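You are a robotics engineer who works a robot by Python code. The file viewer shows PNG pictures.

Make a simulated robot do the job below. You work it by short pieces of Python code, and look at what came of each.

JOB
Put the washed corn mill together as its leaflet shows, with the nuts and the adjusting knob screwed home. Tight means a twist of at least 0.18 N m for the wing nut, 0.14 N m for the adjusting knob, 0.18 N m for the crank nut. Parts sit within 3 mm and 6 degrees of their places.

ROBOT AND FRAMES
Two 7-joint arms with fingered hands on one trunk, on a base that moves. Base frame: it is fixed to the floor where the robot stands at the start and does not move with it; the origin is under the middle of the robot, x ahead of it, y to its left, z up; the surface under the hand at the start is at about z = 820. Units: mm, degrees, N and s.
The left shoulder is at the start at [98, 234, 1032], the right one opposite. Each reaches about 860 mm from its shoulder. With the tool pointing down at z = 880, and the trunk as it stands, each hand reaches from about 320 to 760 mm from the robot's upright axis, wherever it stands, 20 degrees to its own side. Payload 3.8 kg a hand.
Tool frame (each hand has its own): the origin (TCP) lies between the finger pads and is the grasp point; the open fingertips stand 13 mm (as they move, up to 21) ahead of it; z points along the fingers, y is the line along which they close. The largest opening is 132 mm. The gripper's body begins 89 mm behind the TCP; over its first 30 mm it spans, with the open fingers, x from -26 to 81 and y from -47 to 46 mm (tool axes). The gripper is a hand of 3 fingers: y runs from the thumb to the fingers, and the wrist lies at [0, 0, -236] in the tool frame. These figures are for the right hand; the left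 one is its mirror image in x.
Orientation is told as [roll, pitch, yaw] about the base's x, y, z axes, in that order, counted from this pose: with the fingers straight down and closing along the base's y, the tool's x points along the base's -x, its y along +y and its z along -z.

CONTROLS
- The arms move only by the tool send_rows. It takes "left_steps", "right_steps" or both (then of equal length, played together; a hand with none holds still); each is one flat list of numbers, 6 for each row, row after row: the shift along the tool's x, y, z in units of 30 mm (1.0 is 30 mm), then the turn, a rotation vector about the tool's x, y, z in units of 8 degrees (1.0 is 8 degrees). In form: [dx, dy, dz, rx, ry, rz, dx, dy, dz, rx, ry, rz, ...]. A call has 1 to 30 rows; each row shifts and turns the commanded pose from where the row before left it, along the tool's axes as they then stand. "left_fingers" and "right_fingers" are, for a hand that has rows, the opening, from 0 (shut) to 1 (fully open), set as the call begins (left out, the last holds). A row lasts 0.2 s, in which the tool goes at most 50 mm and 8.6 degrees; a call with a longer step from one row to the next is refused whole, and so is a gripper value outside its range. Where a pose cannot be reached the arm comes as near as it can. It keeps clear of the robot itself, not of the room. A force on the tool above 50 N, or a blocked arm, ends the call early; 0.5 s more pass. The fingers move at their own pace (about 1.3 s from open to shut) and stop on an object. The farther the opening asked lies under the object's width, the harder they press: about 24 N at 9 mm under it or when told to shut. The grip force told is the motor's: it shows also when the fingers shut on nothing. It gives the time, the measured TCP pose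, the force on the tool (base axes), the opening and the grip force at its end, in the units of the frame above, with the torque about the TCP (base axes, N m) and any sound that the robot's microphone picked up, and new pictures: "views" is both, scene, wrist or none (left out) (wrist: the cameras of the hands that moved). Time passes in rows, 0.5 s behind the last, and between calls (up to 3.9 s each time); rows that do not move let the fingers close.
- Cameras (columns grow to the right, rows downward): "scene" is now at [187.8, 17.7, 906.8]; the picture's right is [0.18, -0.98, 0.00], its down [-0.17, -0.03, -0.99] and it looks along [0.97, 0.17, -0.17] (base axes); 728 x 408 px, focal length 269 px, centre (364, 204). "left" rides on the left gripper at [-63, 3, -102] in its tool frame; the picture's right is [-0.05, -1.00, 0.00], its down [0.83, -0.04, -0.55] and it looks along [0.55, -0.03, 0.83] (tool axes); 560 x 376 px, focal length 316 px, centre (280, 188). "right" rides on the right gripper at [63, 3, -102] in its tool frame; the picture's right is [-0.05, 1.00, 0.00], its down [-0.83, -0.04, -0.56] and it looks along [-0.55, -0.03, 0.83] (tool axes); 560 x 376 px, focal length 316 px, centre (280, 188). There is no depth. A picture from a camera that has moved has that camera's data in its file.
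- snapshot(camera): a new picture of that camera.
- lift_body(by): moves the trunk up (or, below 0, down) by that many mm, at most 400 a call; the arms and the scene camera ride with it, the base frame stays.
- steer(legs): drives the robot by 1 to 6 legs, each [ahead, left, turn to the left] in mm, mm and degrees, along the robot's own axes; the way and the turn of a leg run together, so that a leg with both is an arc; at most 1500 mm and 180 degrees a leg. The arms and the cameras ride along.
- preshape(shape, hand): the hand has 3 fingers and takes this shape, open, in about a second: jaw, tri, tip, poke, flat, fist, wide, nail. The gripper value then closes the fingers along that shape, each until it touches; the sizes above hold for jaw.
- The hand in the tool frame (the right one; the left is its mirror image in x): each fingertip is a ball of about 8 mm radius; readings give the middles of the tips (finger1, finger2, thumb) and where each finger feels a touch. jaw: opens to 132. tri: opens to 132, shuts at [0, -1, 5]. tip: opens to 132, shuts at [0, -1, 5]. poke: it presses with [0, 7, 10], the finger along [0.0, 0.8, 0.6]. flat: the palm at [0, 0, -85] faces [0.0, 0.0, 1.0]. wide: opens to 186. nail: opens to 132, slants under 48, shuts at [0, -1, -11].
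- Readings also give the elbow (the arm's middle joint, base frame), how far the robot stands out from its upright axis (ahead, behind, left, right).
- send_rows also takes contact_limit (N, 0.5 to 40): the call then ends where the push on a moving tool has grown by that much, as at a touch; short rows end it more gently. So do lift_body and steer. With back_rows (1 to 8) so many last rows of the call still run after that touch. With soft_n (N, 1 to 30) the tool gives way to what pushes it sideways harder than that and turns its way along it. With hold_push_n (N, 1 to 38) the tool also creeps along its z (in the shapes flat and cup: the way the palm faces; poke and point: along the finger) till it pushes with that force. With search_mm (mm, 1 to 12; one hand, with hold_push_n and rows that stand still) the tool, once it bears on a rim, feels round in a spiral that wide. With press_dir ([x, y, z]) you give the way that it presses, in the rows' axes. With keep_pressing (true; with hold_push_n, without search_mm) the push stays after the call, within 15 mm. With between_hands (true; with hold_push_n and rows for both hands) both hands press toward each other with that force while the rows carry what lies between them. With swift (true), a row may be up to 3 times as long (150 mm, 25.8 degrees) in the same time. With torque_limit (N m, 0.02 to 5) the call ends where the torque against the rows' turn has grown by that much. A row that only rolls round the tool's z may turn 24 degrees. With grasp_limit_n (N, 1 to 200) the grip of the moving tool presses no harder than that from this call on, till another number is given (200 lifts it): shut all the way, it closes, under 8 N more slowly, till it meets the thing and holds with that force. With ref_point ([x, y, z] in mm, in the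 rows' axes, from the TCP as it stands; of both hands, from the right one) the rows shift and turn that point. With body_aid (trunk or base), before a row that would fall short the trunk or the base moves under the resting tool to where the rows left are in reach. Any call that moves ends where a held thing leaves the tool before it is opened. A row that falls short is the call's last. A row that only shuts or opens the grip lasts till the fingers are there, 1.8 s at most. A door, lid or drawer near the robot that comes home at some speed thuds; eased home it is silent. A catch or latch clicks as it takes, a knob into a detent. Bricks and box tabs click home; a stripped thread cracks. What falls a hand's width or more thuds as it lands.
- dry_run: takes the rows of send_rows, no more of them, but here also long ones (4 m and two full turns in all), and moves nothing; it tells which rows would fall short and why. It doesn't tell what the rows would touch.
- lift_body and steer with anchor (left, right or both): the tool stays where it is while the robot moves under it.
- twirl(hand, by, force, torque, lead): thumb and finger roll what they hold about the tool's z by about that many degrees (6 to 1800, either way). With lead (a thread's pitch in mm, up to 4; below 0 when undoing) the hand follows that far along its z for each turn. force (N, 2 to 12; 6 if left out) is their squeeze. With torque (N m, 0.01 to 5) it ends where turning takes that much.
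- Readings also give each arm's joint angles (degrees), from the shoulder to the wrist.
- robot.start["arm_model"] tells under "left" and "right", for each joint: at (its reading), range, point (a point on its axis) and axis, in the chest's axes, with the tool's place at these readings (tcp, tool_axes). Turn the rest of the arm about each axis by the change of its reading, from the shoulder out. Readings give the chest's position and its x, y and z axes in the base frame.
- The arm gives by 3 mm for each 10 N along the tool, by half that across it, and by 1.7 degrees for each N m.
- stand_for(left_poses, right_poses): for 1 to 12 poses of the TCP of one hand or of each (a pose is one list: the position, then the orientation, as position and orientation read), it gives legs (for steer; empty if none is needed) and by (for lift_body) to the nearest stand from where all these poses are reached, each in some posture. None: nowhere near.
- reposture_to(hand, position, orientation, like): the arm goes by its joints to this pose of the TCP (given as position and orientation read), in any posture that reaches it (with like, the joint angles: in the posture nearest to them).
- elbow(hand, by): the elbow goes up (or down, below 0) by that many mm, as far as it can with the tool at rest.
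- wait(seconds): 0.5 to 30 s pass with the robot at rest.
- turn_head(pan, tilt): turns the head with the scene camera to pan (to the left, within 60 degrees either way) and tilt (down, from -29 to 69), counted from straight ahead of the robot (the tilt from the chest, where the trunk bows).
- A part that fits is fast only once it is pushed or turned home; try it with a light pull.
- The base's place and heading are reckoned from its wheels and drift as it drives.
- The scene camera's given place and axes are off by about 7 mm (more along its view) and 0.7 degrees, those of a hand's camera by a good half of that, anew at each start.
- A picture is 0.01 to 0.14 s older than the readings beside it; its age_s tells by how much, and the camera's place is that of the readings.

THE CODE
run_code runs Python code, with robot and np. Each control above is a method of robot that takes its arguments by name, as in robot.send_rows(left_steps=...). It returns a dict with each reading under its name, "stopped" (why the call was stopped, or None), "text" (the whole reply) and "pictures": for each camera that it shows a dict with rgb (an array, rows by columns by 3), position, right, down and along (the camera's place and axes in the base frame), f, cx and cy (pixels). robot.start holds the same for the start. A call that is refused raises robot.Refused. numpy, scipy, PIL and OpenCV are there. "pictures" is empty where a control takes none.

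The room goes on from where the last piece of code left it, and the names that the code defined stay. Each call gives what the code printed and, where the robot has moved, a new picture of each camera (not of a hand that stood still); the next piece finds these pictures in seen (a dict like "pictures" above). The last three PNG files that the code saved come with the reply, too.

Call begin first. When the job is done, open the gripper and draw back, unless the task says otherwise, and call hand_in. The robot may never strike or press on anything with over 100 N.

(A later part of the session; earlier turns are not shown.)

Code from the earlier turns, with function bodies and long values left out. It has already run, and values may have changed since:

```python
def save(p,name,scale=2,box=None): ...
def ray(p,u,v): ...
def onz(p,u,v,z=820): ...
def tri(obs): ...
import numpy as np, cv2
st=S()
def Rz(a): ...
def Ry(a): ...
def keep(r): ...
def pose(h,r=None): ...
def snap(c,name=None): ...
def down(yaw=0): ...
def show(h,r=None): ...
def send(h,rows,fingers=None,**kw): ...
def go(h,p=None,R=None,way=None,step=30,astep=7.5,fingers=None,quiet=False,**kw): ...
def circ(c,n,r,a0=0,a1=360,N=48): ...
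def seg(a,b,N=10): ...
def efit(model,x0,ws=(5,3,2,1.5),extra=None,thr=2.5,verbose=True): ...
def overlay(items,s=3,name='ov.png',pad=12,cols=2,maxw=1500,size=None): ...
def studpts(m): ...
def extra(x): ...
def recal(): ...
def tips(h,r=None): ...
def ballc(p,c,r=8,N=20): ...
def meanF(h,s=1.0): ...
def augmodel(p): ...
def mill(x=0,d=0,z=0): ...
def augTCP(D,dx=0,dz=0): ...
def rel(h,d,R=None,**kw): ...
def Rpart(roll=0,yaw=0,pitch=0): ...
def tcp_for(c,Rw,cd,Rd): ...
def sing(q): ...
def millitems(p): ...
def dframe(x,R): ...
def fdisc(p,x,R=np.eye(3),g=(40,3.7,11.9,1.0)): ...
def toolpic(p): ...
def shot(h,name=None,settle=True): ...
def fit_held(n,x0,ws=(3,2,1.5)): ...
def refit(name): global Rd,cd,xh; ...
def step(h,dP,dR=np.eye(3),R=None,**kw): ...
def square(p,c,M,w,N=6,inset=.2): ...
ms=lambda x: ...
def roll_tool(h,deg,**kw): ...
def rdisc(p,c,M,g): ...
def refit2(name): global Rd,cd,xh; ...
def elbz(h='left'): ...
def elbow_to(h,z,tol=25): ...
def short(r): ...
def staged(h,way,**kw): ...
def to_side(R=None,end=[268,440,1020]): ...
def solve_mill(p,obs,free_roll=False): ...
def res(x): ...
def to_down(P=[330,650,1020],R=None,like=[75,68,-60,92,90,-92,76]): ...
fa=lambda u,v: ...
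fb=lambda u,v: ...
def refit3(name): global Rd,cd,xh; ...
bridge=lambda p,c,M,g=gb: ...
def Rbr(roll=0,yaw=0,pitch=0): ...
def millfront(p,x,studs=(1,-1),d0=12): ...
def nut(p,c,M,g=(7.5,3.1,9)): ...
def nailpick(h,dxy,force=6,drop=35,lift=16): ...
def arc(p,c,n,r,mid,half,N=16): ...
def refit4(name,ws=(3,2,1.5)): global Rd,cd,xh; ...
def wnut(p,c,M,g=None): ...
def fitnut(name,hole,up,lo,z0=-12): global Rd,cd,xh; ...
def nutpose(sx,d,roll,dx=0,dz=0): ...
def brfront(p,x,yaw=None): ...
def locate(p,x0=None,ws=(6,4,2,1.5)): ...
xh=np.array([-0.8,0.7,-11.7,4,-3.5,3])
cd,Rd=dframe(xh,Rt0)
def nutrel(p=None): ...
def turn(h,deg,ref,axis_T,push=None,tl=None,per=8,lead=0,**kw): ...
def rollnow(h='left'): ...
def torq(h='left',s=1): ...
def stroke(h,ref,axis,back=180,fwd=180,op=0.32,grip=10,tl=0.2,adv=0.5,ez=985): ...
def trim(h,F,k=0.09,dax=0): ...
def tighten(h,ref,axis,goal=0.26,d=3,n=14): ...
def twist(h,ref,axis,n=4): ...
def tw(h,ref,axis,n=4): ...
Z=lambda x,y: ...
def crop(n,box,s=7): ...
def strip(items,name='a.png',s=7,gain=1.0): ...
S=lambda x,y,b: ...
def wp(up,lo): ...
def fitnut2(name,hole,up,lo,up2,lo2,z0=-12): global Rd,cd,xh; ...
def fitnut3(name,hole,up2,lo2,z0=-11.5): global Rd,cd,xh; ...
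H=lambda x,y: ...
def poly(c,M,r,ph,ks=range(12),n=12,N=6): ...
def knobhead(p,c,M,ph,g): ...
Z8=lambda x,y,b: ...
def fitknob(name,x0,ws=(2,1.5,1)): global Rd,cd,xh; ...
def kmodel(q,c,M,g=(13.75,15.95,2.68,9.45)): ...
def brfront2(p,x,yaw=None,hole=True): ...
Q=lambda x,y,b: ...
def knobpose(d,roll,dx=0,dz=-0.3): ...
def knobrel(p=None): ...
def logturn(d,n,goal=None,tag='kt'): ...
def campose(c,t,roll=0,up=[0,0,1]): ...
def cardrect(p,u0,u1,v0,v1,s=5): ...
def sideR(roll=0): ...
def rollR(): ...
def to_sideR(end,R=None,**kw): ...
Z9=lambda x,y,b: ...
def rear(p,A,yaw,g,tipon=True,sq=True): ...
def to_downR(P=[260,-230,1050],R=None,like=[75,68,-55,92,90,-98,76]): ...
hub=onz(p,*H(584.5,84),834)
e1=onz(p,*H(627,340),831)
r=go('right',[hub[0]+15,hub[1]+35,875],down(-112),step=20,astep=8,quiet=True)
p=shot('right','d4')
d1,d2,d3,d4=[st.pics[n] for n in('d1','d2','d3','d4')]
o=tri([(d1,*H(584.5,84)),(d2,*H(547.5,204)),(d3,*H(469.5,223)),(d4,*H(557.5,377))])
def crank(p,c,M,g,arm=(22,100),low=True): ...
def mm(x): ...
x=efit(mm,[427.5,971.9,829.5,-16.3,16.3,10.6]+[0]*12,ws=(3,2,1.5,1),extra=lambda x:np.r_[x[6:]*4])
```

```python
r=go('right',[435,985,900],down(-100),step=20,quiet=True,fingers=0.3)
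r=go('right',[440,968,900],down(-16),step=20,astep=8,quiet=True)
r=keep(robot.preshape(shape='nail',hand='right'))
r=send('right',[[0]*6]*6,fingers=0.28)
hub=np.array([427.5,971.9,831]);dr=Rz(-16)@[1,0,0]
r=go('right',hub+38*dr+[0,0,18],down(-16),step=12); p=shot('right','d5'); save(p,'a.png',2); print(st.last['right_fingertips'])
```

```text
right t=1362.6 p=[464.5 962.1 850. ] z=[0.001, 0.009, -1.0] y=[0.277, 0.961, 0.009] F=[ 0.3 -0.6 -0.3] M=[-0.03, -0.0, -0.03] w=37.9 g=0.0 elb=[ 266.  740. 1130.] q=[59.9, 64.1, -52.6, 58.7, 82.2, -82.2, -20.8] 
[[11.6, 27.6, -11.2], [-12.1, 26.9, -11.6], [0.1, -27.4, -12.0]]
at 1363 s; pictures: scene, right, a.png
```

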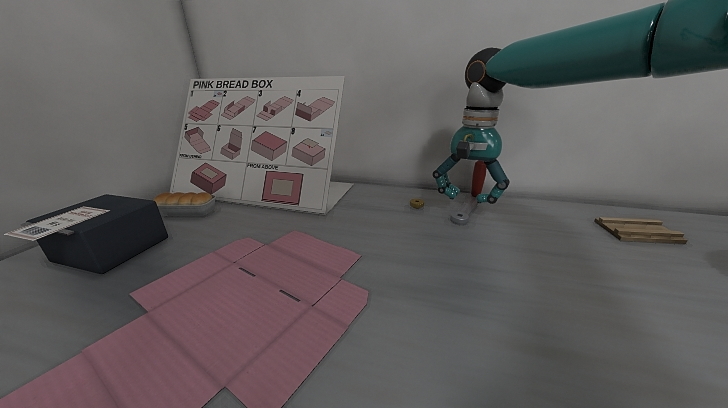

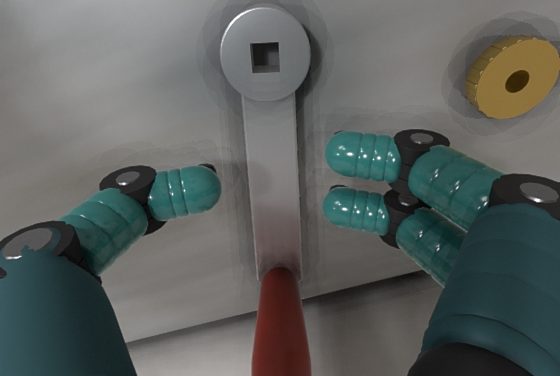

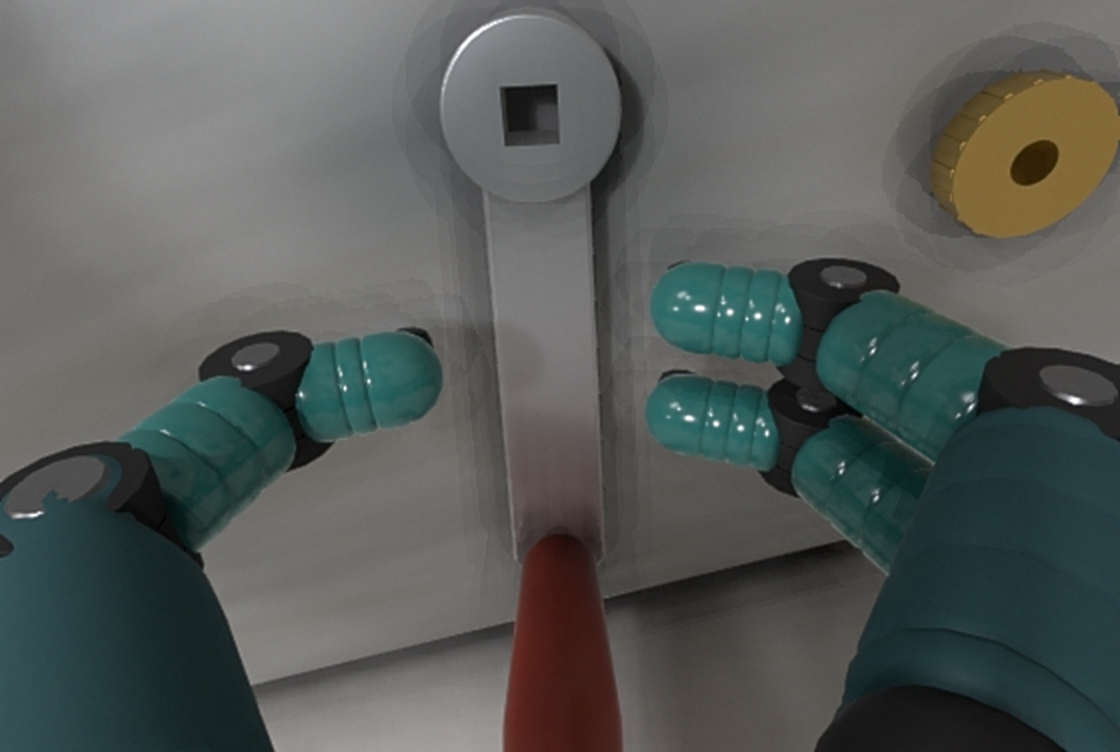

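```python
p=st.pics['d5'];P,R=p['tool']
a=onz(p,*H(530.5,117),831);b=onz(p,*H(543,300),829);c=onz(p,*H(556,500),828.3)
print([(R.T@(v-P)).round(1) for v in (a,b,c)], np.linalg.norm(onz(p,*H(441,108),830.5)-onz(p,*H(621,108),830.5)))
off=R.T@(b-P)
d=R@np.array([(R.T@(a-P))[0]-36,off[1],0])
print(d)
r=nailpick('right',d[:2],force=20,drop=42,lift=10)
p=shot('right','d6'); save(p,'a.png',2); print(meanF('right',1))
ps=snap('scene'); save(ps,'b.png',8,box=(420,150,530,235))
```

```text
[array([38.1, -0.5, 19.2]), array([-1.2, -0.7, 21.2]), array([-64.2,  -0.9,  21.8])] 33.58119888846676
[-2.2 -0.1 -0. ]
touch z [461.8 962.5 817.8] True [None, None, [0.7, -26.9, -3.2]]
right t=1371.0 p=[463.  962.3 815.1] z=[0.002, 0.007, -1.0] y=[0.277, 0.961, 0.007] F=[-0.1  0.2  2.7] M=[-0.02, -0.01, -0.01] w=17.9 g=19.9 elb=[ 261.  750. 1112.] q=[57.7, 61.5, -52.8, 56.3, 80.9, -79.2, -21.5] 
    right_touch [[11.0, 9.4, -11.0], [-11.8, 10.8, -10.5], [-1.3, -13.0, -11.1]]
[[12.0, 15.0, -11.4], [-11.7, 16.0, -10.9], [0.2, -19.4, -12.9]]
right t=1371.9 p=[461.2 961.1 823.9] z=[-0.001, 0.009, -1.0] y=[0.277, 0.961, 0.009] F=[-0.2 -0.5 -1.9] M=[0.06, 0.06, 0.02] w=16.9 g=20.1 elb=[ 259.  746. 1115.] q=[58.0, 62.3, -52.5, 57.4, 81.1, -80.0, -21.1] 
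    right_touch [[10.4, 10.6, -10.3], [-12.2, 9.7, -11.7], [-1.6, -13.5, -10.7]]
[[12.0, 15.0, -11.4], [-11.7, 16.0, -10.9], [0.4, -18.8, -11.5]]
(array([ 0.4,  0.2, -2.9]), array([0. , 0.1, 0. ]))
at 1373 s; pictures: scene, right, a.png, b.png
```

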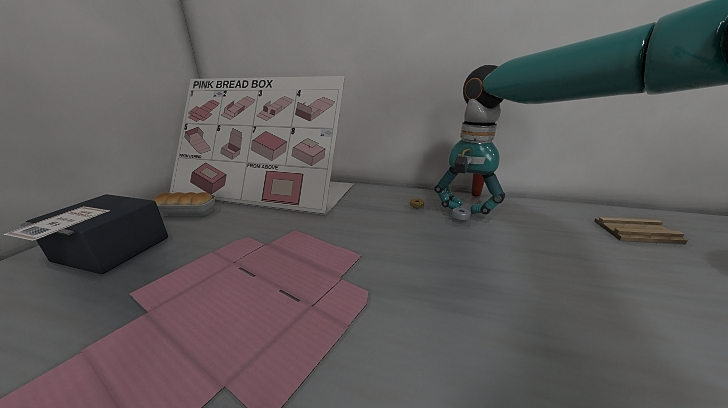

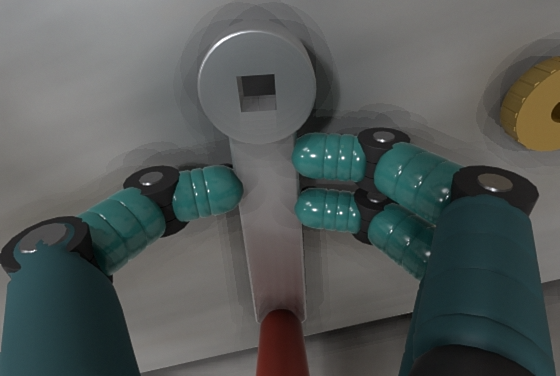

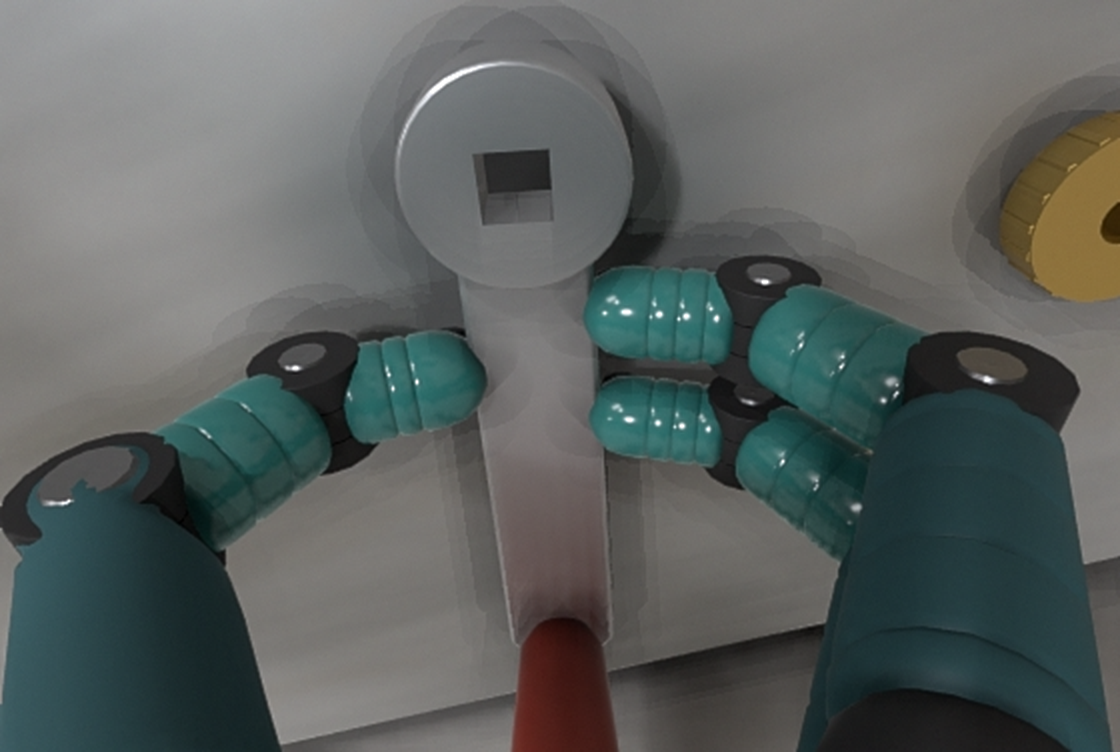

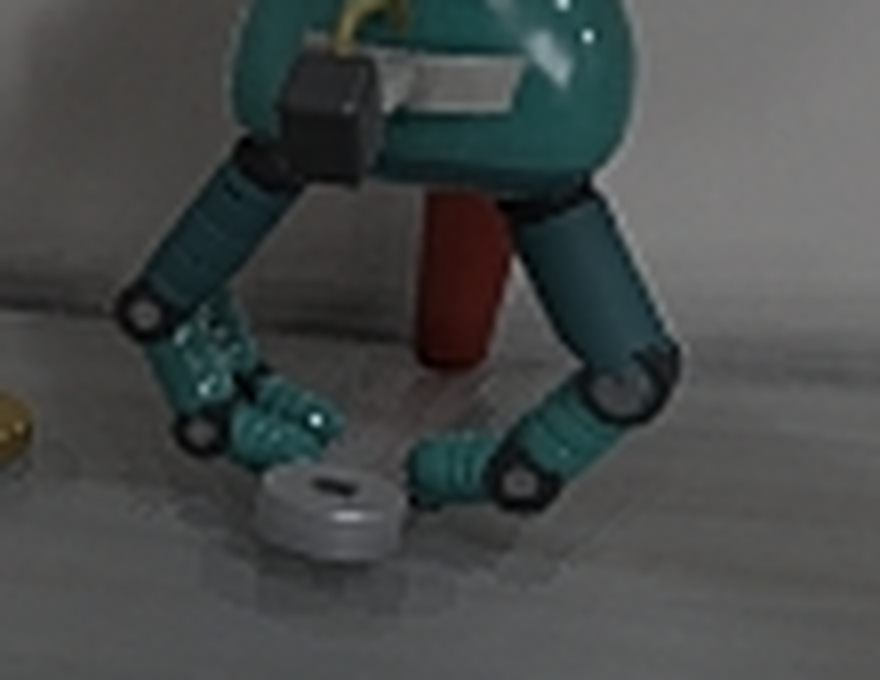

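```python
Rc0=np.diag([-1,1,-1.])
def crank2(q,c,M,g):
    rh,w,aw,dz,hh=g;n=M[:,2];o=[(q,*circ(c-n*.7,n,rh,N=48))]+square(q,c,M,w,N=8)
    for s in (1,-1):
        o.append((q,*seg(c+M@[58,s*aw/2,-dz],c+M@[115,s*aw/2,-dz],20)))
    o.append((q,*seg(c+M@[w/2,-3.5,-hh],c+M@[w/2,3.5,-hh],8)))
    return o
gc=[16.7,10.55,22,2.5,11.5]
def fitcrank(name,x0,ws=(3,2,1.5,1),free=False):
    global xh,cd,Rd,gc
    if name not in st.pics: shot('right',name)
    q=toolpic(st.pics[name])
    if free:
        m=lambda x:crank2(q,*dframe(x,Rc0),[gc[0],x[6],x[7],gc[3],x[8]]);x=efit(m,[*x0,gc[1],gc[2],gc[4]],ws=ws,thr=1.5);gc=[gc[0],x[6],x[7],gc[3],x[8]];xh=x[:6];print(gc)
    else:
        m=lambda x:crank2(q,*dframe(x,Rc0),gc);x=xh=efit(m,x0,ws=ws,thr=1.5)
    cd,Rd=dframe(xh,Rc0);print(name,xh.round(2).tolist(),efit.sd.round(2).tolist());return m(x)
r=step('right',[0,0,25],step=5,quiet=True); keep(robot.wait(seconds=3))
p=shot('right','d7');print(st.last['right_fingertips'],st.last['right_grip_force'],meanF('right',1)[0])
q=toolpic(p);o_,d_=ray(q,*H(514,187));c=o_+d_*(-15-o_[2])/d_[2];print(c)
it6=fitcrank('d6',[*c,0,0,0],ws=(4,3,2,1.5,1),free=True)
it=fitcrank('d7',xh)
overlay(it6+it,s=3)
```

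```text
[[12.0, 15.0, -11.4], [-12.1, 15.9, -11.4], [0.2, -19.3, -11.8]] 19.9 [-0.   0.6 -1.9]
[ 35.9  -1.6 -15. ]
fit n 122 med 0.171
[16.7, np.float64(10.463558273086889), np.float64(24.462671610499584), 2.5, np.float64(11.685110104047055)]
d6 [36.26, -1.2, -17.38, -1.25, 4.91, 0.7] [0.06, 0.03, 0.17, 0.43, 0.36, 0.05, 0.04, 0.17, 0.22]
fit n 59 med 0.204
d7 [37.29, -0.58, -19.98, -6.86, 7.94, 0.4] [0.06, 0.05, 0.27, 0.93, 0.23, 0.11]
at 1379 s; pictures: scene, right, ov.png
```

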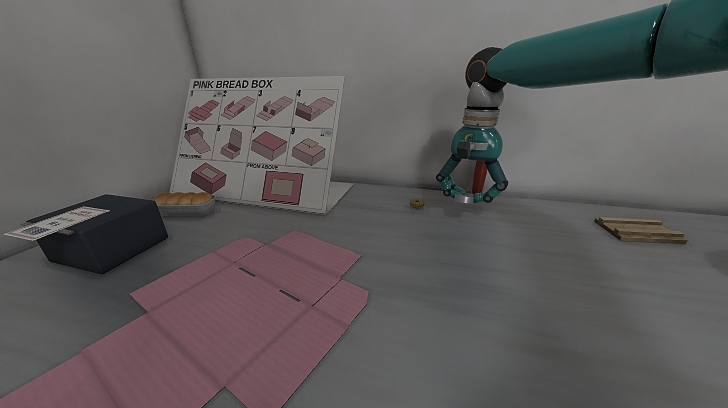

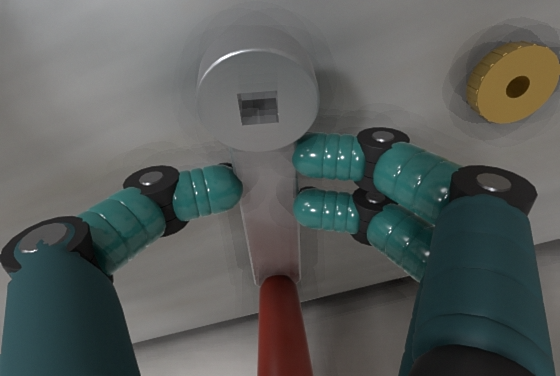

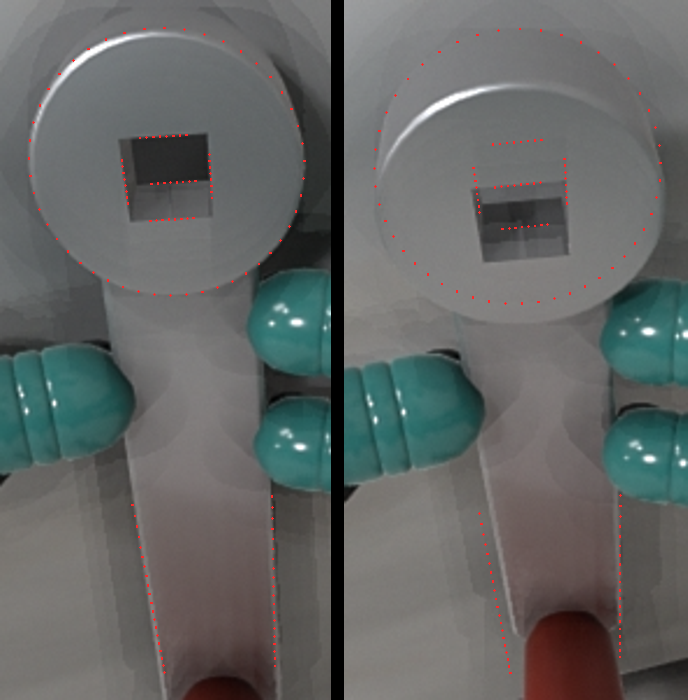

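```python
F=[];Ms=[]
for i in range(5):
    f,M=meanF('right',0.5);F.append(f);Ms.append(M)
P,R=pose('right');print('F',np.mean(F,0).round(2).tolist(),'M tool',(R.T@np.mean(Ms,0)).round(3).tolist())
r=step('right',[0,0,-26],step=3,quiet=True)
r=step('right',[0,0,-10],step=1.5,contact_limit=4); 
r=send('right',[[0]*6]*3,fingers=0.28)
r=step('right',[0,0,22],step=5,quiet=True)
p=shot('right','d8'); save(p,'a.png',2)
F0=[];M0=[]
for i in range(5):
    f,M=meanF('right',0.5);F0.append(f);M0.append(M)
P,R=pose('right');print('F0',np.mean(F0,0).round(2).tolist(),'M tool',(R.T@np.mean(M0,0)).round(3).tolist())
```

```text
F [-0.28, -0.23, -1.8] M tool [-0.021, 0.1, 0.007]
right t=1385.5 p=[461.7 960.9 822.7] z=[0.004, 0.008, -1.0] y=[0.279, 0.96, 0.009] F=[-0.6 -1.9  1. ] M=[0.03, -0.03, 0.01] w=15.3 g=20.7 elb=[ 258.  745. 1115.] q=[57.4, 62.0, -51.8, 57.3, 80.5, -79.9, -21.2] STOP stopped in row 5 (right hand): the force on the tool changed by as much as was asked; the commanded pose now lies on the row's line, as far along as the tool got
    right_touch [[11.0, 9.3, -5.1], [-13.9, 8.3, -4.9], [-2.8, -13.8, -4.6]]
F0 [-0.11, 0.18, 0.12] M tool [0.014, 0.0, -0.012]
at 1392 s; pictures: scene, right, a.png
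```

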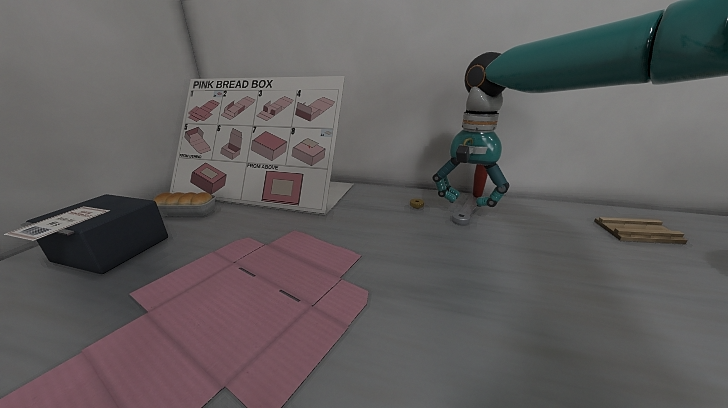

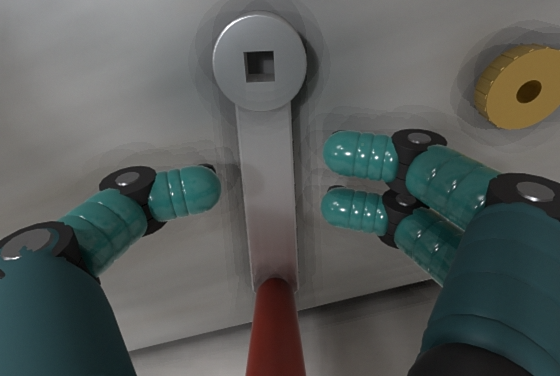

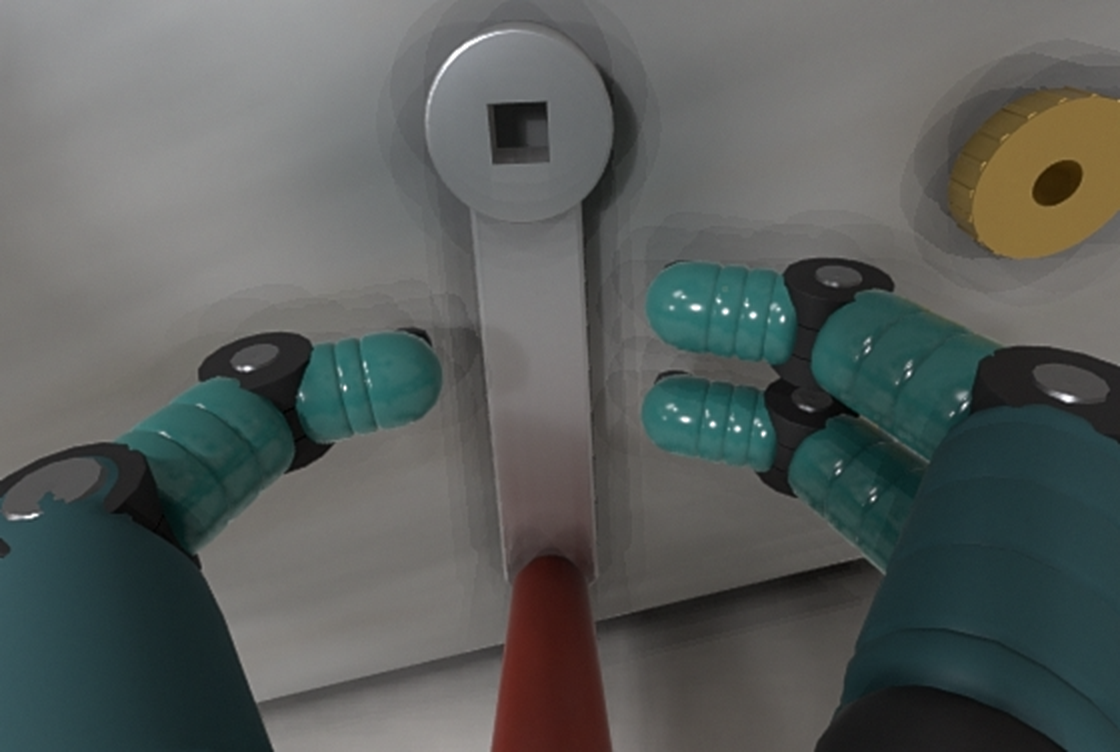

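```python
p=st.pics['d8'];hub=onz(p,*H(519.5,133),831.2);b=onz(p,*H(548,520),828.3);ang=np.degrees(np.arctan2(*(b-hub)[1::-1]));print(hub,ang)
r=step('right',[0,0,8],quiet=True,fingers=0.34)
R=down(ang)
r=go('right',hub-R@[0,1.5,0]+[0,0,14],R,step=12);p=shot('right','d9');save(p,'a.png',2);print(st.last['right_fingertips'])
```

```text
[425.6 969.5 831.2] -16.5535634341984
right t=1393.4 p=[425.1 967.3 845.2] z=[-0.001, -0.003, -1.0] y=[0.286, 0.958, -0.003] F=[-0.1  0.4  0.6] M=[-0.01, 0.04, 0.04] w=47.0 g=0.0 elb=[ 264.  722. 1122.] q=[55.9, 66.2, -50.5, 71.0, 80.4, -83.2, -11.1] 
[[12.0, 29.8, -9.3], [-12.6, 30.2, -10.7], [-0.2, -30.9, -12.2]]
at 1394 s; pictures: scene, right, a.png
```

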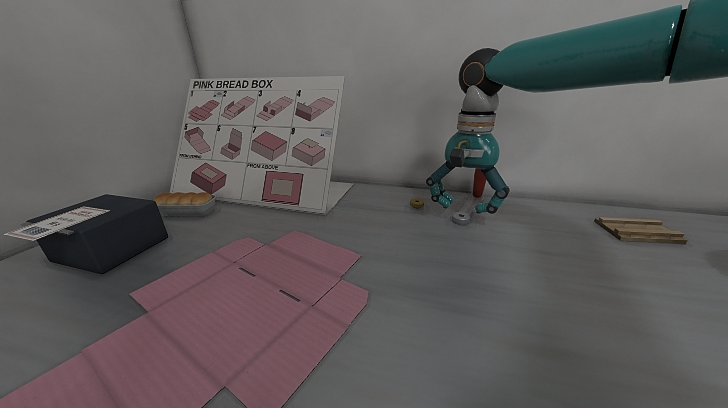

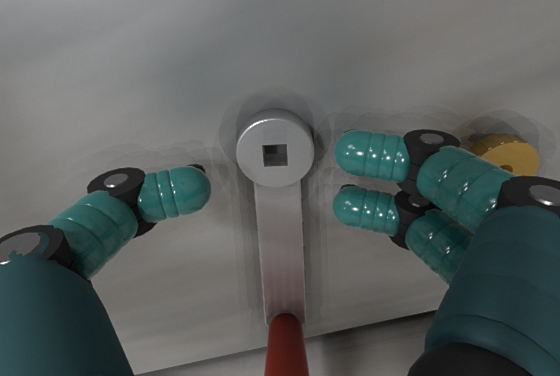

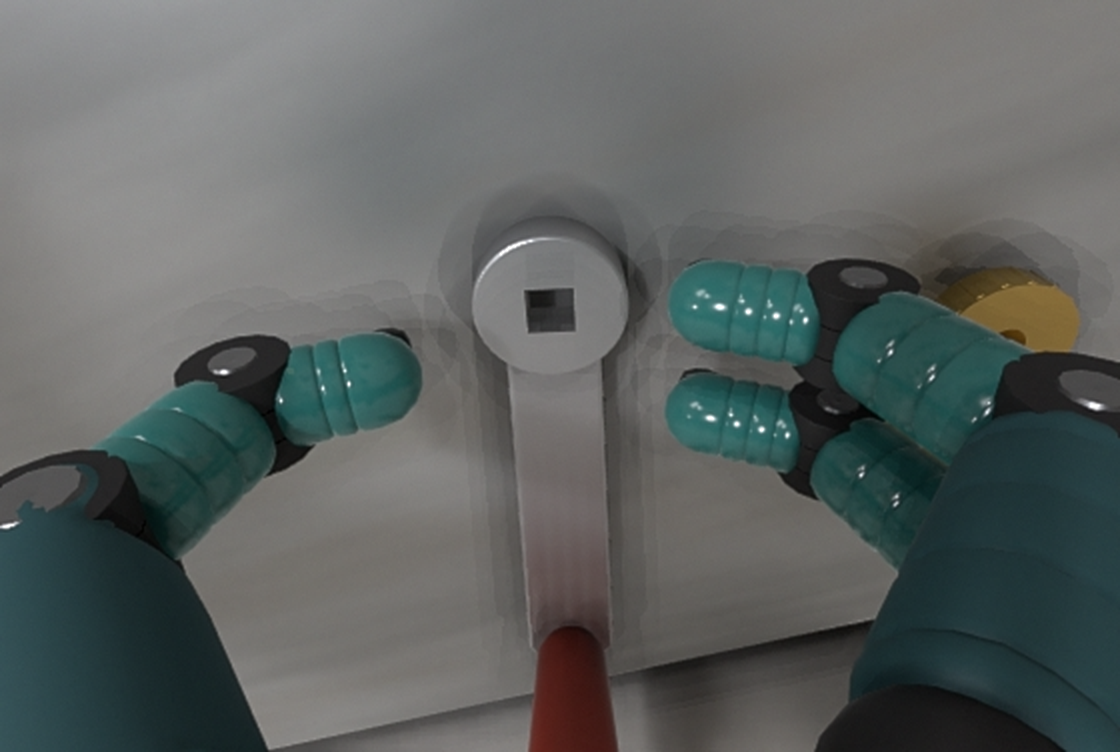

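```python
def naildown(h,dxy,force,drop=40):
    r=step(h,[dxy[0],dxy[1],0],quiet=True)
    r=step(h,[0,0,-drop],step=2,contact_limit=3,quiet=True);print('touch',pose(h)[0],r['stopped'] is not None,r.get(h+'_touch'))
    if not r['stopped']: return r
    r=send(h,[[0]*6]*3,hold_push_n=3)
    r=send(h,[[0]*6]*10,fingers=0,hold_push_n=3,grasp_limit_n=force);show(h);print(r[h+'_fingertips']);return r
p=st.pics['d9'];P,R=p['tool'];hub=onz(p,*H(550,310),831.2);print(R.T@(hub-P))
d=hub-R@[0,1.2,0]-P
r=naildown('right',d[:2],24)
def crank3(q,c,M,g):
    rh,w,aw,dz,hh=g;n=M[:,2];o=[(q,*circ(c-n*.7,n,rh,N=48))]+square(q,c,M,w,N=8)
    for s in (1,-1):
        o.append((q,*seg(c+M@[30,s*aw/2,-dz],c+M@[108,s*aw/2,-dz],20)))
    return o
crank2=crank3
p=shot('right','d10');save(p,'a.png',2)
it=fitcrank('d10',[0,1.2,-14.5,0,1,0],ws=(4,3,2,1.5,1),free=False);overlay(it,s=4,name='b.png')
```

```text
[-0.1  1.5 14.5]
touch [425.8 969.7 817.5] True [[11.9, 25.7, -2.9], [-10.8, 26.0, -2.9], None]
right t=1401.5 p=[425.6 969.6 817.3] z=[0.002, 0.001, -1.0] y=[0.287, 0.958, 0.002] F=[-0.3 -1.   2.3] M=[0.08, -0.04, -0.04] w=26.1 g=24.5 elb=[ 259.  723. 1110.] q=[54.1, 63.9, -50.9, 68.5, 79.0, -80.3, -12.1] 
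    right_touch [[6.6, 15.0, -4.5], [-7.6, 16.0, -6.4], [-0.9, -16.5, -10.4]]
[[11.7, 18.2, -10.9], [-12.0, 19.7, -11.0], [0.3, -22.8, -13.6]]
fit n 105 med 0.196
d10 [-0.31, 0.58, -15.17, -1.02, 0.44, 0.54] [0.19, 0.04, 0.28, 0.42, 0.33, 0.06]
at 1402 s; pictures: scene, right, a.png, b.png
```

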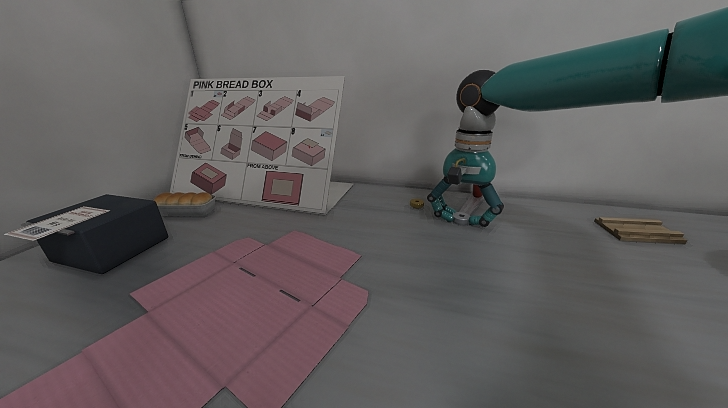

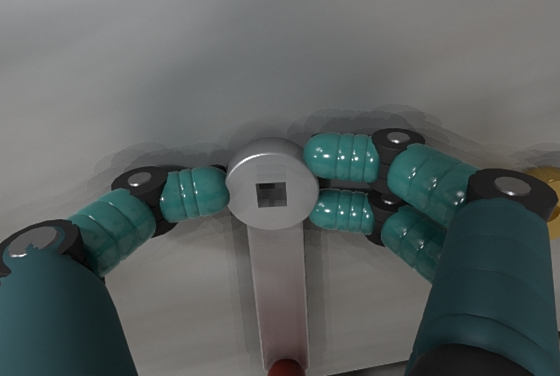

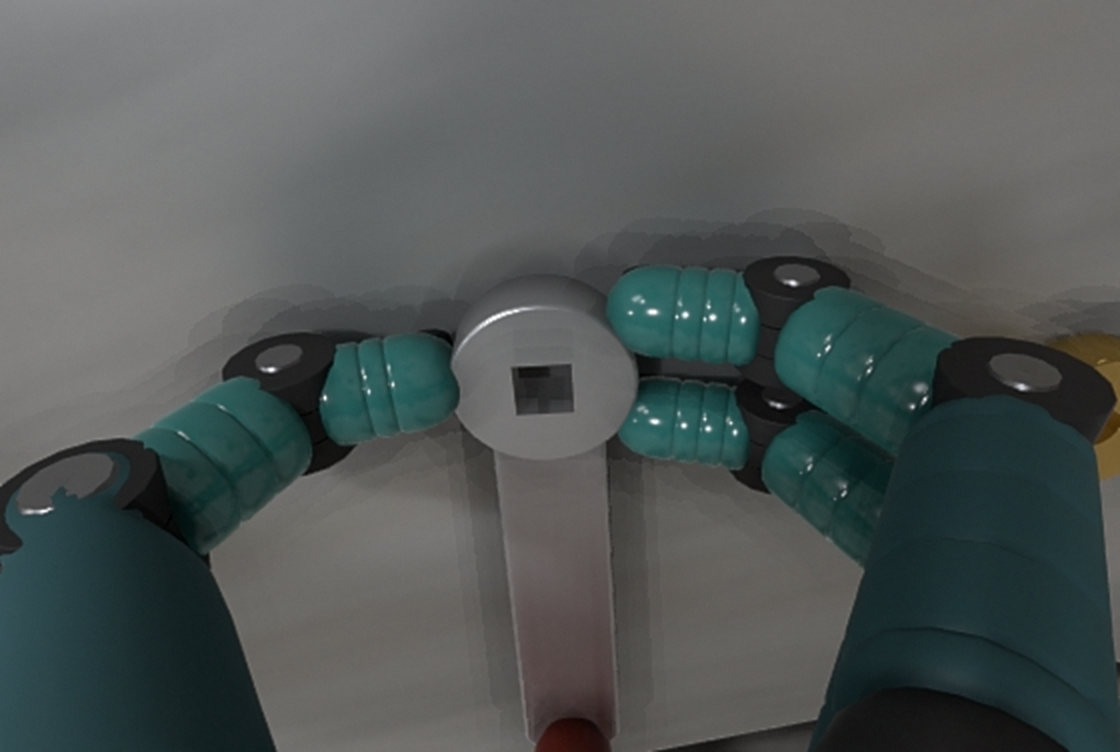

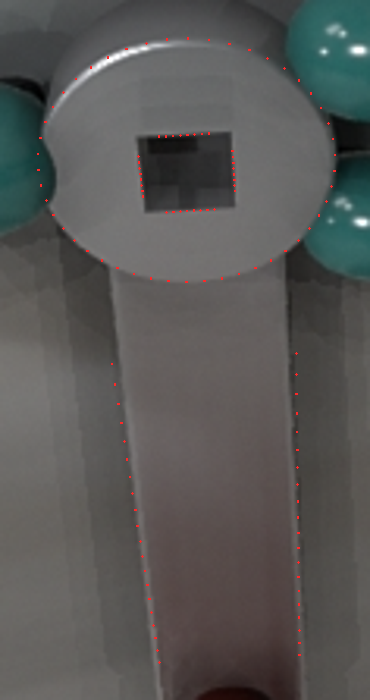

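```python
it=fitcrank('d10',xh,free=True); x10=xh.copy()
gc[4]=11.7
def pivot(deg,L=135,per=3):
    P,R=pose('right');return turn('right',deg,[-L,0.6,-3.0],R[:,1],per=per)
def crstate(name):
    F=[];Ms=[]
    for i in range(3):
        f,M=meanF('right',0.5);F.append(f);Ms.append(M)
    P,R=pose('right');p=shot('right',name,settle=False)
    print('P',P,'tilt',round(np.degrees(np.arccos(-R[2,2])),1),'F',np.mean(F,0).round(1),'Mt',(R.T@np.mean(Ms,0)).round(3).tolist(),'w',st.last['right_gripper_width'])
    return fitcrank(name,xh)
r=step('right',[0,0,0.7],quiet=True)
r=pivot(12); it=crstate('d11'); overlay(it,s=4,name='b.png')
```

```text
fit n 113 med 0.151
[16.7, np.float64(10.374068161653412), np.float64(23.57394892987469), 2.5, np.float64(11.685110104047055)]
d10 [-0.37, 0.58, -15.06, -1.1, 0.05, 0.6] [0.21, 0.04, 0.3, 0.4, 0.35, 0.05, 0.06, 0.14, 30.0]
P [428.1 967.2 844.9] tilt 12.1 F [ 0.3  0.4 -0.1] Mt [-0.011, -0.017, 0.035] w 24.8
fit n 105 med 0.157
d11 [-0.27, 1.03, -14.16, -1.53, -0.8, 0.78] [0.2, 0.04, 0.3, 0.44, 0.39, 0.06]
at 1405 s; pictures: scene, right, b.png
```

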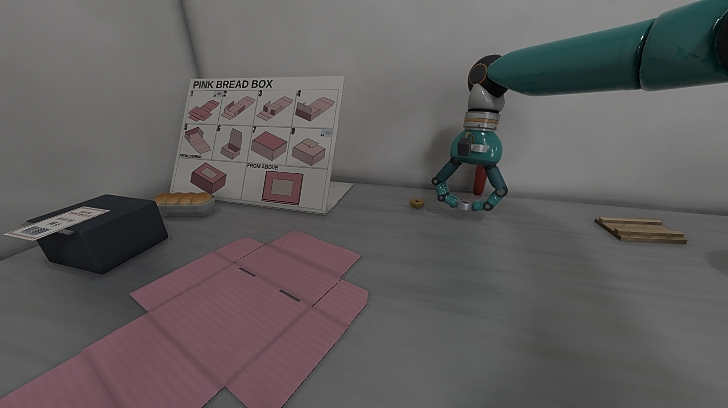

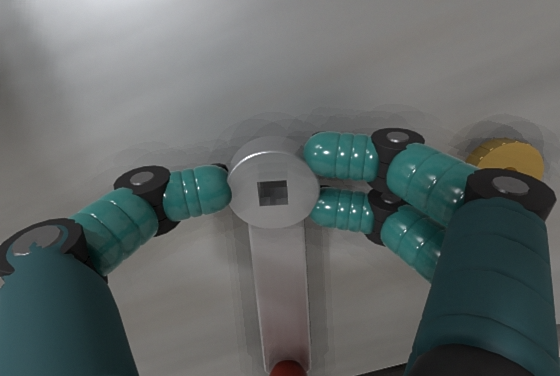

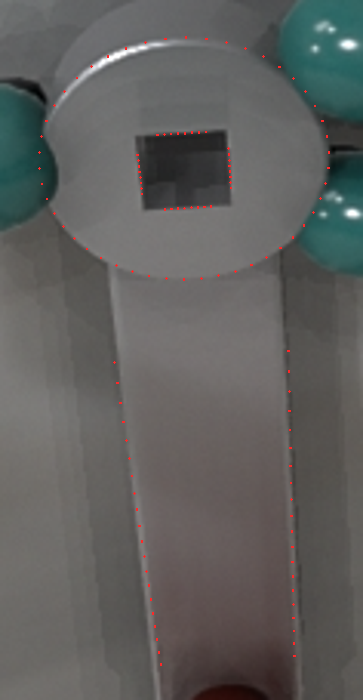

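```python
r=pivot(-10.5)
P,R=pose('right')
r=go('right',P+[-35,0,0],Rz(-73.5)@R,step=5,astep=3); it=crstate('d12')
r=step('right',[0,0,-5],step=1,contact_limit=3)
r=send('right',[[0]*6]*3,fingers=0.34)
r=step('right',[0,0,30],step=6,quiet=True)
P,R=pose('right')
r=go('right',[P[0],P[1]-20,930],down(-90),step=15,quiet=True);p=shot('right','d13');save(p,'a.png',2)
r=go('right',[P[0]-10,P[1]-110,955],down(-170),step=15,astep=7);p=shot('right','d14');save(p,'b.png',2)
```

```text
right t=1411.9 p=[390.  968.5 820.8] z=[0.0, 0.026, -1.0] y=[1.0, -0.003, 0.0] F=[ 0.4 -1.3 -0.5] M=[0.01, -0.0, 0.06] w=24.4 g=24.3 elb=[ 253.  697. 1103.] q=[47.9, 66.3, -44.8, 80.3, 76.8, -81.5, 68.3] 
    right_touch [[7.1, 13.5, -3.9], [-7.0, 16.5, -6.0], [-1.6, -16.9, -8.7]]
P [390.3 968.5 820.5] tilt 1.5 F [ 0.7 -0.1 -0.9] Mt [0.0, 0.038, -0.03] w 24.4
fit n 103 med 0.166
d12 [-0.64, 0.56, -13.94, -0.74, -0.37, 1.82] [0.19, 0.03, 0.28, 0.46, 0.36, 0.06]
right t=1415.2 p=[391.  969.4 817.8] z=[0.002, 0.024, -1.0] y=[1.0, -0.002, 0.002] F=[ 0.4 -1.3  1.2] M=[-0.02, 0.01, 0.01] w=24.5 g=24.0 elb=[ 254.  702. 1099.] q=[47.8, 65.8, -45.0, 79.7, 76.5, -81.3, 68.1] STOP stopped in row 5 (right hand): the force on the tool changed by as much as was asked; the commanded pose now lies on the row's line, as far along as the tool got
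    right_touch [[7.6, 14.0, -5.6], [-6.3, 15.6, -5.1], [-1.5, -17.3, -9.1]]
right t=1423.4 p=[378.8 859.6 955.9] z=[-0.001, -0.005, -1.0] y=[0.172, -0.985, 0.005] F=[0.3 0.3 0.2] M=[-0.0, -0.01, 0.01] w=44.0 g=0.0 elb=[ 235.  600. 1197.] q=[39.7, 91.3, -32.6, 98.0, 93.1, -87.9, 146.7]
at 1424 s; pictures: scene, right, a.png, b.png
```

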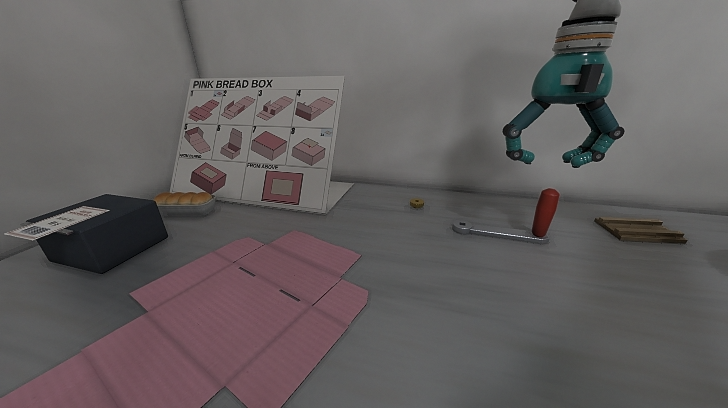

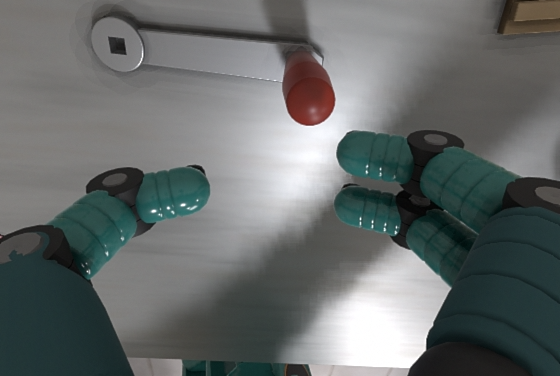

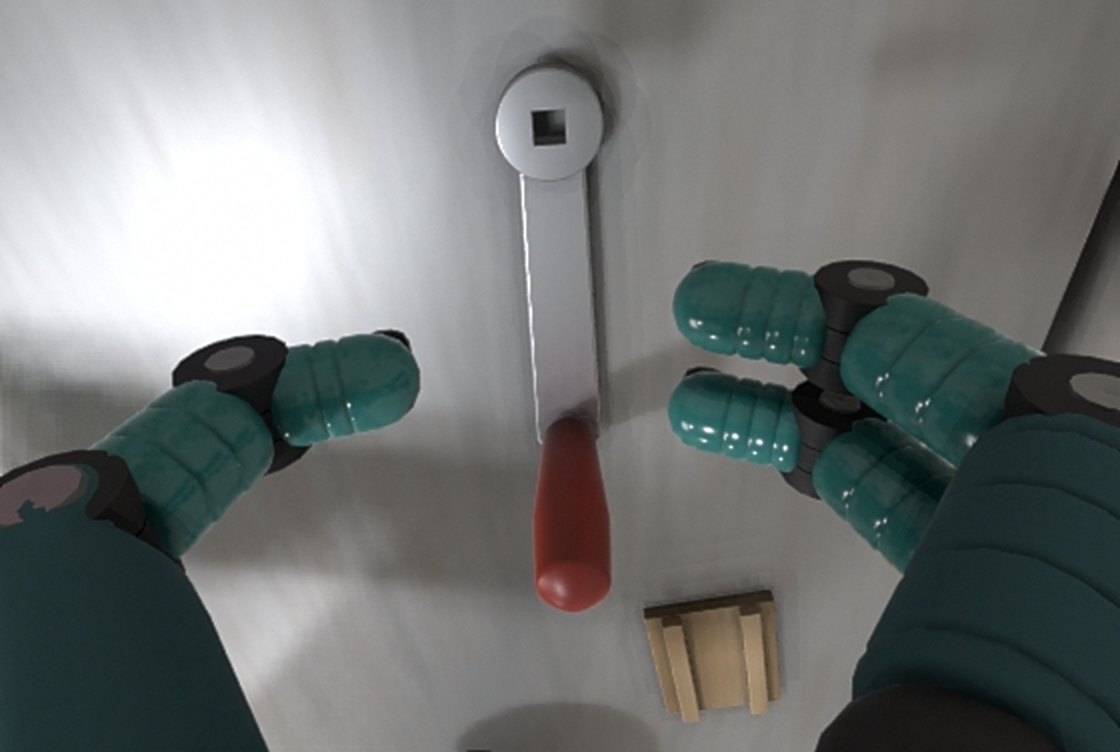

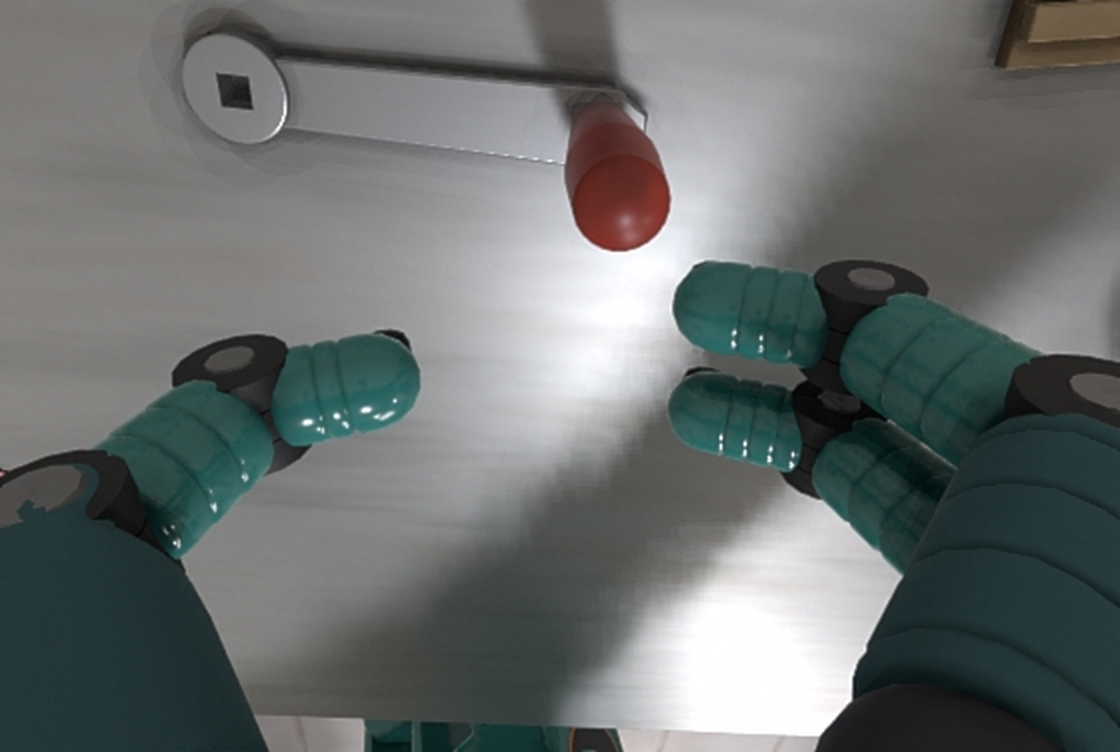

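```python
d13,d14=st.pics['d13'],st.pics['d14']
tp_=tri([(d13,*H(573.5,586)),(d14,*H(621,203))]);print(tp_)
hb=tri([(d13,*H(549,127.5)),(d14,*H(234.5,91))]);print(hb)
print(onz(d13,*H(567,432),828),onz(d14,*H(598,110),828),onz(d14,*H(647,118),828))
r=go('right',[385,850,960],down(-90),step=15,astep=8,quiet=True)
r=keep(robot.preshape(shape='jaw',hand='right'))
r=go('right',[tp_[0][0],tp_[0][1]-1.5,935],down(0),step=15,astep=8,fingers=0.38);p=shot('right','d15');save(p,'a.png',2)
```

```text
(array([393.1, 844.8, 907.2]), [array([ 1.1, -0.6]), array([0.1, 1.5])])
(array([390.7, 967.9, 832.4]), [array([ 0.9, -0.4]), array([0.4, 1. ])])
[391.5 843.6 828. ] [399.7 846.9 828. ] [399.3 829.5 828. ]
right t=1430.2 p=[394.7 842.1 934.3] z=[-0.002, -0.002, -1.0] y=[-0.0, 1.0, -0.002] F=[-0.6 -0.3  0.1] M=[-0.02, 0.02, 0.0] w=49.6 g=0.0 elb=[ 231.  593. 1195.] q=[34.5, 91.4, -30.1, 95.3, 92.4, -85.2, -27.5]
at 1431 s; pictures: scene, right, a.png
```

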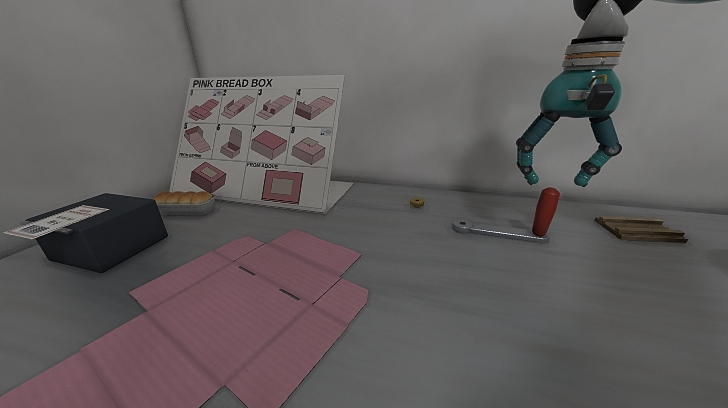

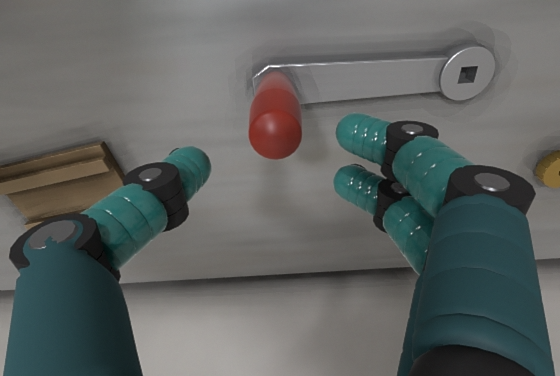

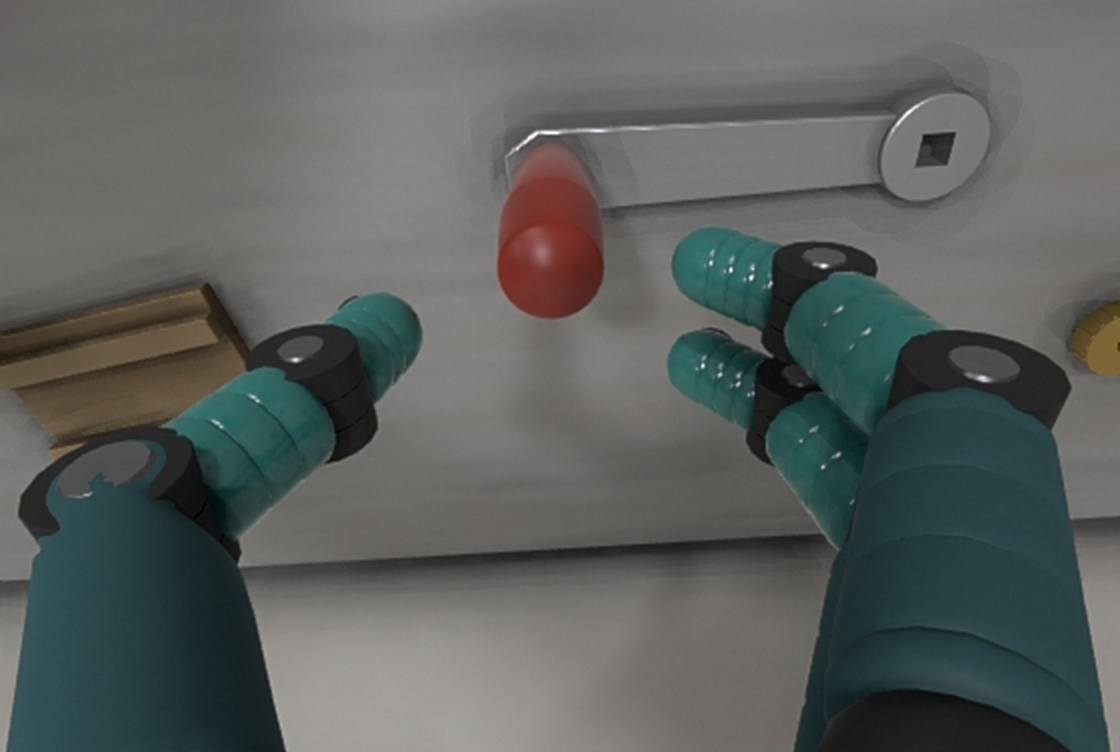

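```python
d15=st.pics['d15'];o=tri([(d13,*H(573.5,586)),(d14,*H(621,203)),(d15,*H(551,270))]);print(o)
P,R=d15['tool'];c=onz(d15,*H(551,270),o[0][2]);print(c,R.T@(c-P))
d=c-R@[0,2.2,0]-P;d[1]+=0.5;d[2]=868-P[2]
r=step('right',[d[0],d[1],-10],quiet=True)
r=step('right',[0,0,d[2]+10],step=5,contact_limit=4)
r=send('right',[[0]*6]*8,fingers=0,grasp_limit_n=24);show('right');print(r['right_fingertips'])
p=shot('right','d16')
r=step('right',[0,0,14],step=2.5,quiet=True);keep(robot.wait(seconds=2))
p=shot('right','d17');save(p,'a.png',2)
F=[];Ms=[]
for i in range(5):
    f,M=meanF('right',0.5);F.append(f);Ms.append(M)
P,R=pose('right');print('F',np.mean(F,0).round(2).tolist(),'M tool',(R.T@np.mean(Ms,0)).round(3).tolist())
ps=snap('scene'); save(ps,'b.png',6,box=(420,130,610,260))
```

```text
(array([392.5, 843.8, 905.8]), [array([ 0.2, -1.4]), array([1.4, 1.9]), array([0.9, 1.5])])
[391.8 843.5 905.8] [ 3.   1.7 29.4]
right t=1434.1 p=[391.2 844.  866.1] z=[0.002, -0.003, -1.0] y=[0.005, 1.0, -0.003] F=[ 0.  -0.3 -0.4] M=[0.01, 0.02, -0.01] w=49.6 g=0.1 elb=[ 234.  596. 1160.] q=[30.7, 86.3, -33.0, 94.0, 86.8, -79.2, -26.8] 
right t=1436.9 p=[391.1 844.1 865.9] z=[0.002, -0.002, -1.0] y=[0.003, 1.0, -0.002] F=[ 0.1 -1.1  0.1] M=[0.05, -0.01, 0.01] w=16.6 g=16.6 elb=[ 232.  593. 1162.] q=[30.6, 86.4, -33.0, 94.1, 86.9, -79.0, -26.8] 
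    right_touch [[8.1, 9.4, 5.2], [-9.0, 10.9, 5.1], [-0.4, -11.3, 2.5]]
[[12.1, 13.0, 4.5], [-11.9, 16.5, 4.9], [0.8, -17.6, 4.6]]
F [0.14, 0.04, -2.54] M tool [0.081, 0.001, -0.012]
at 1444 s; pictures: scene, right, a.png, b.png
```

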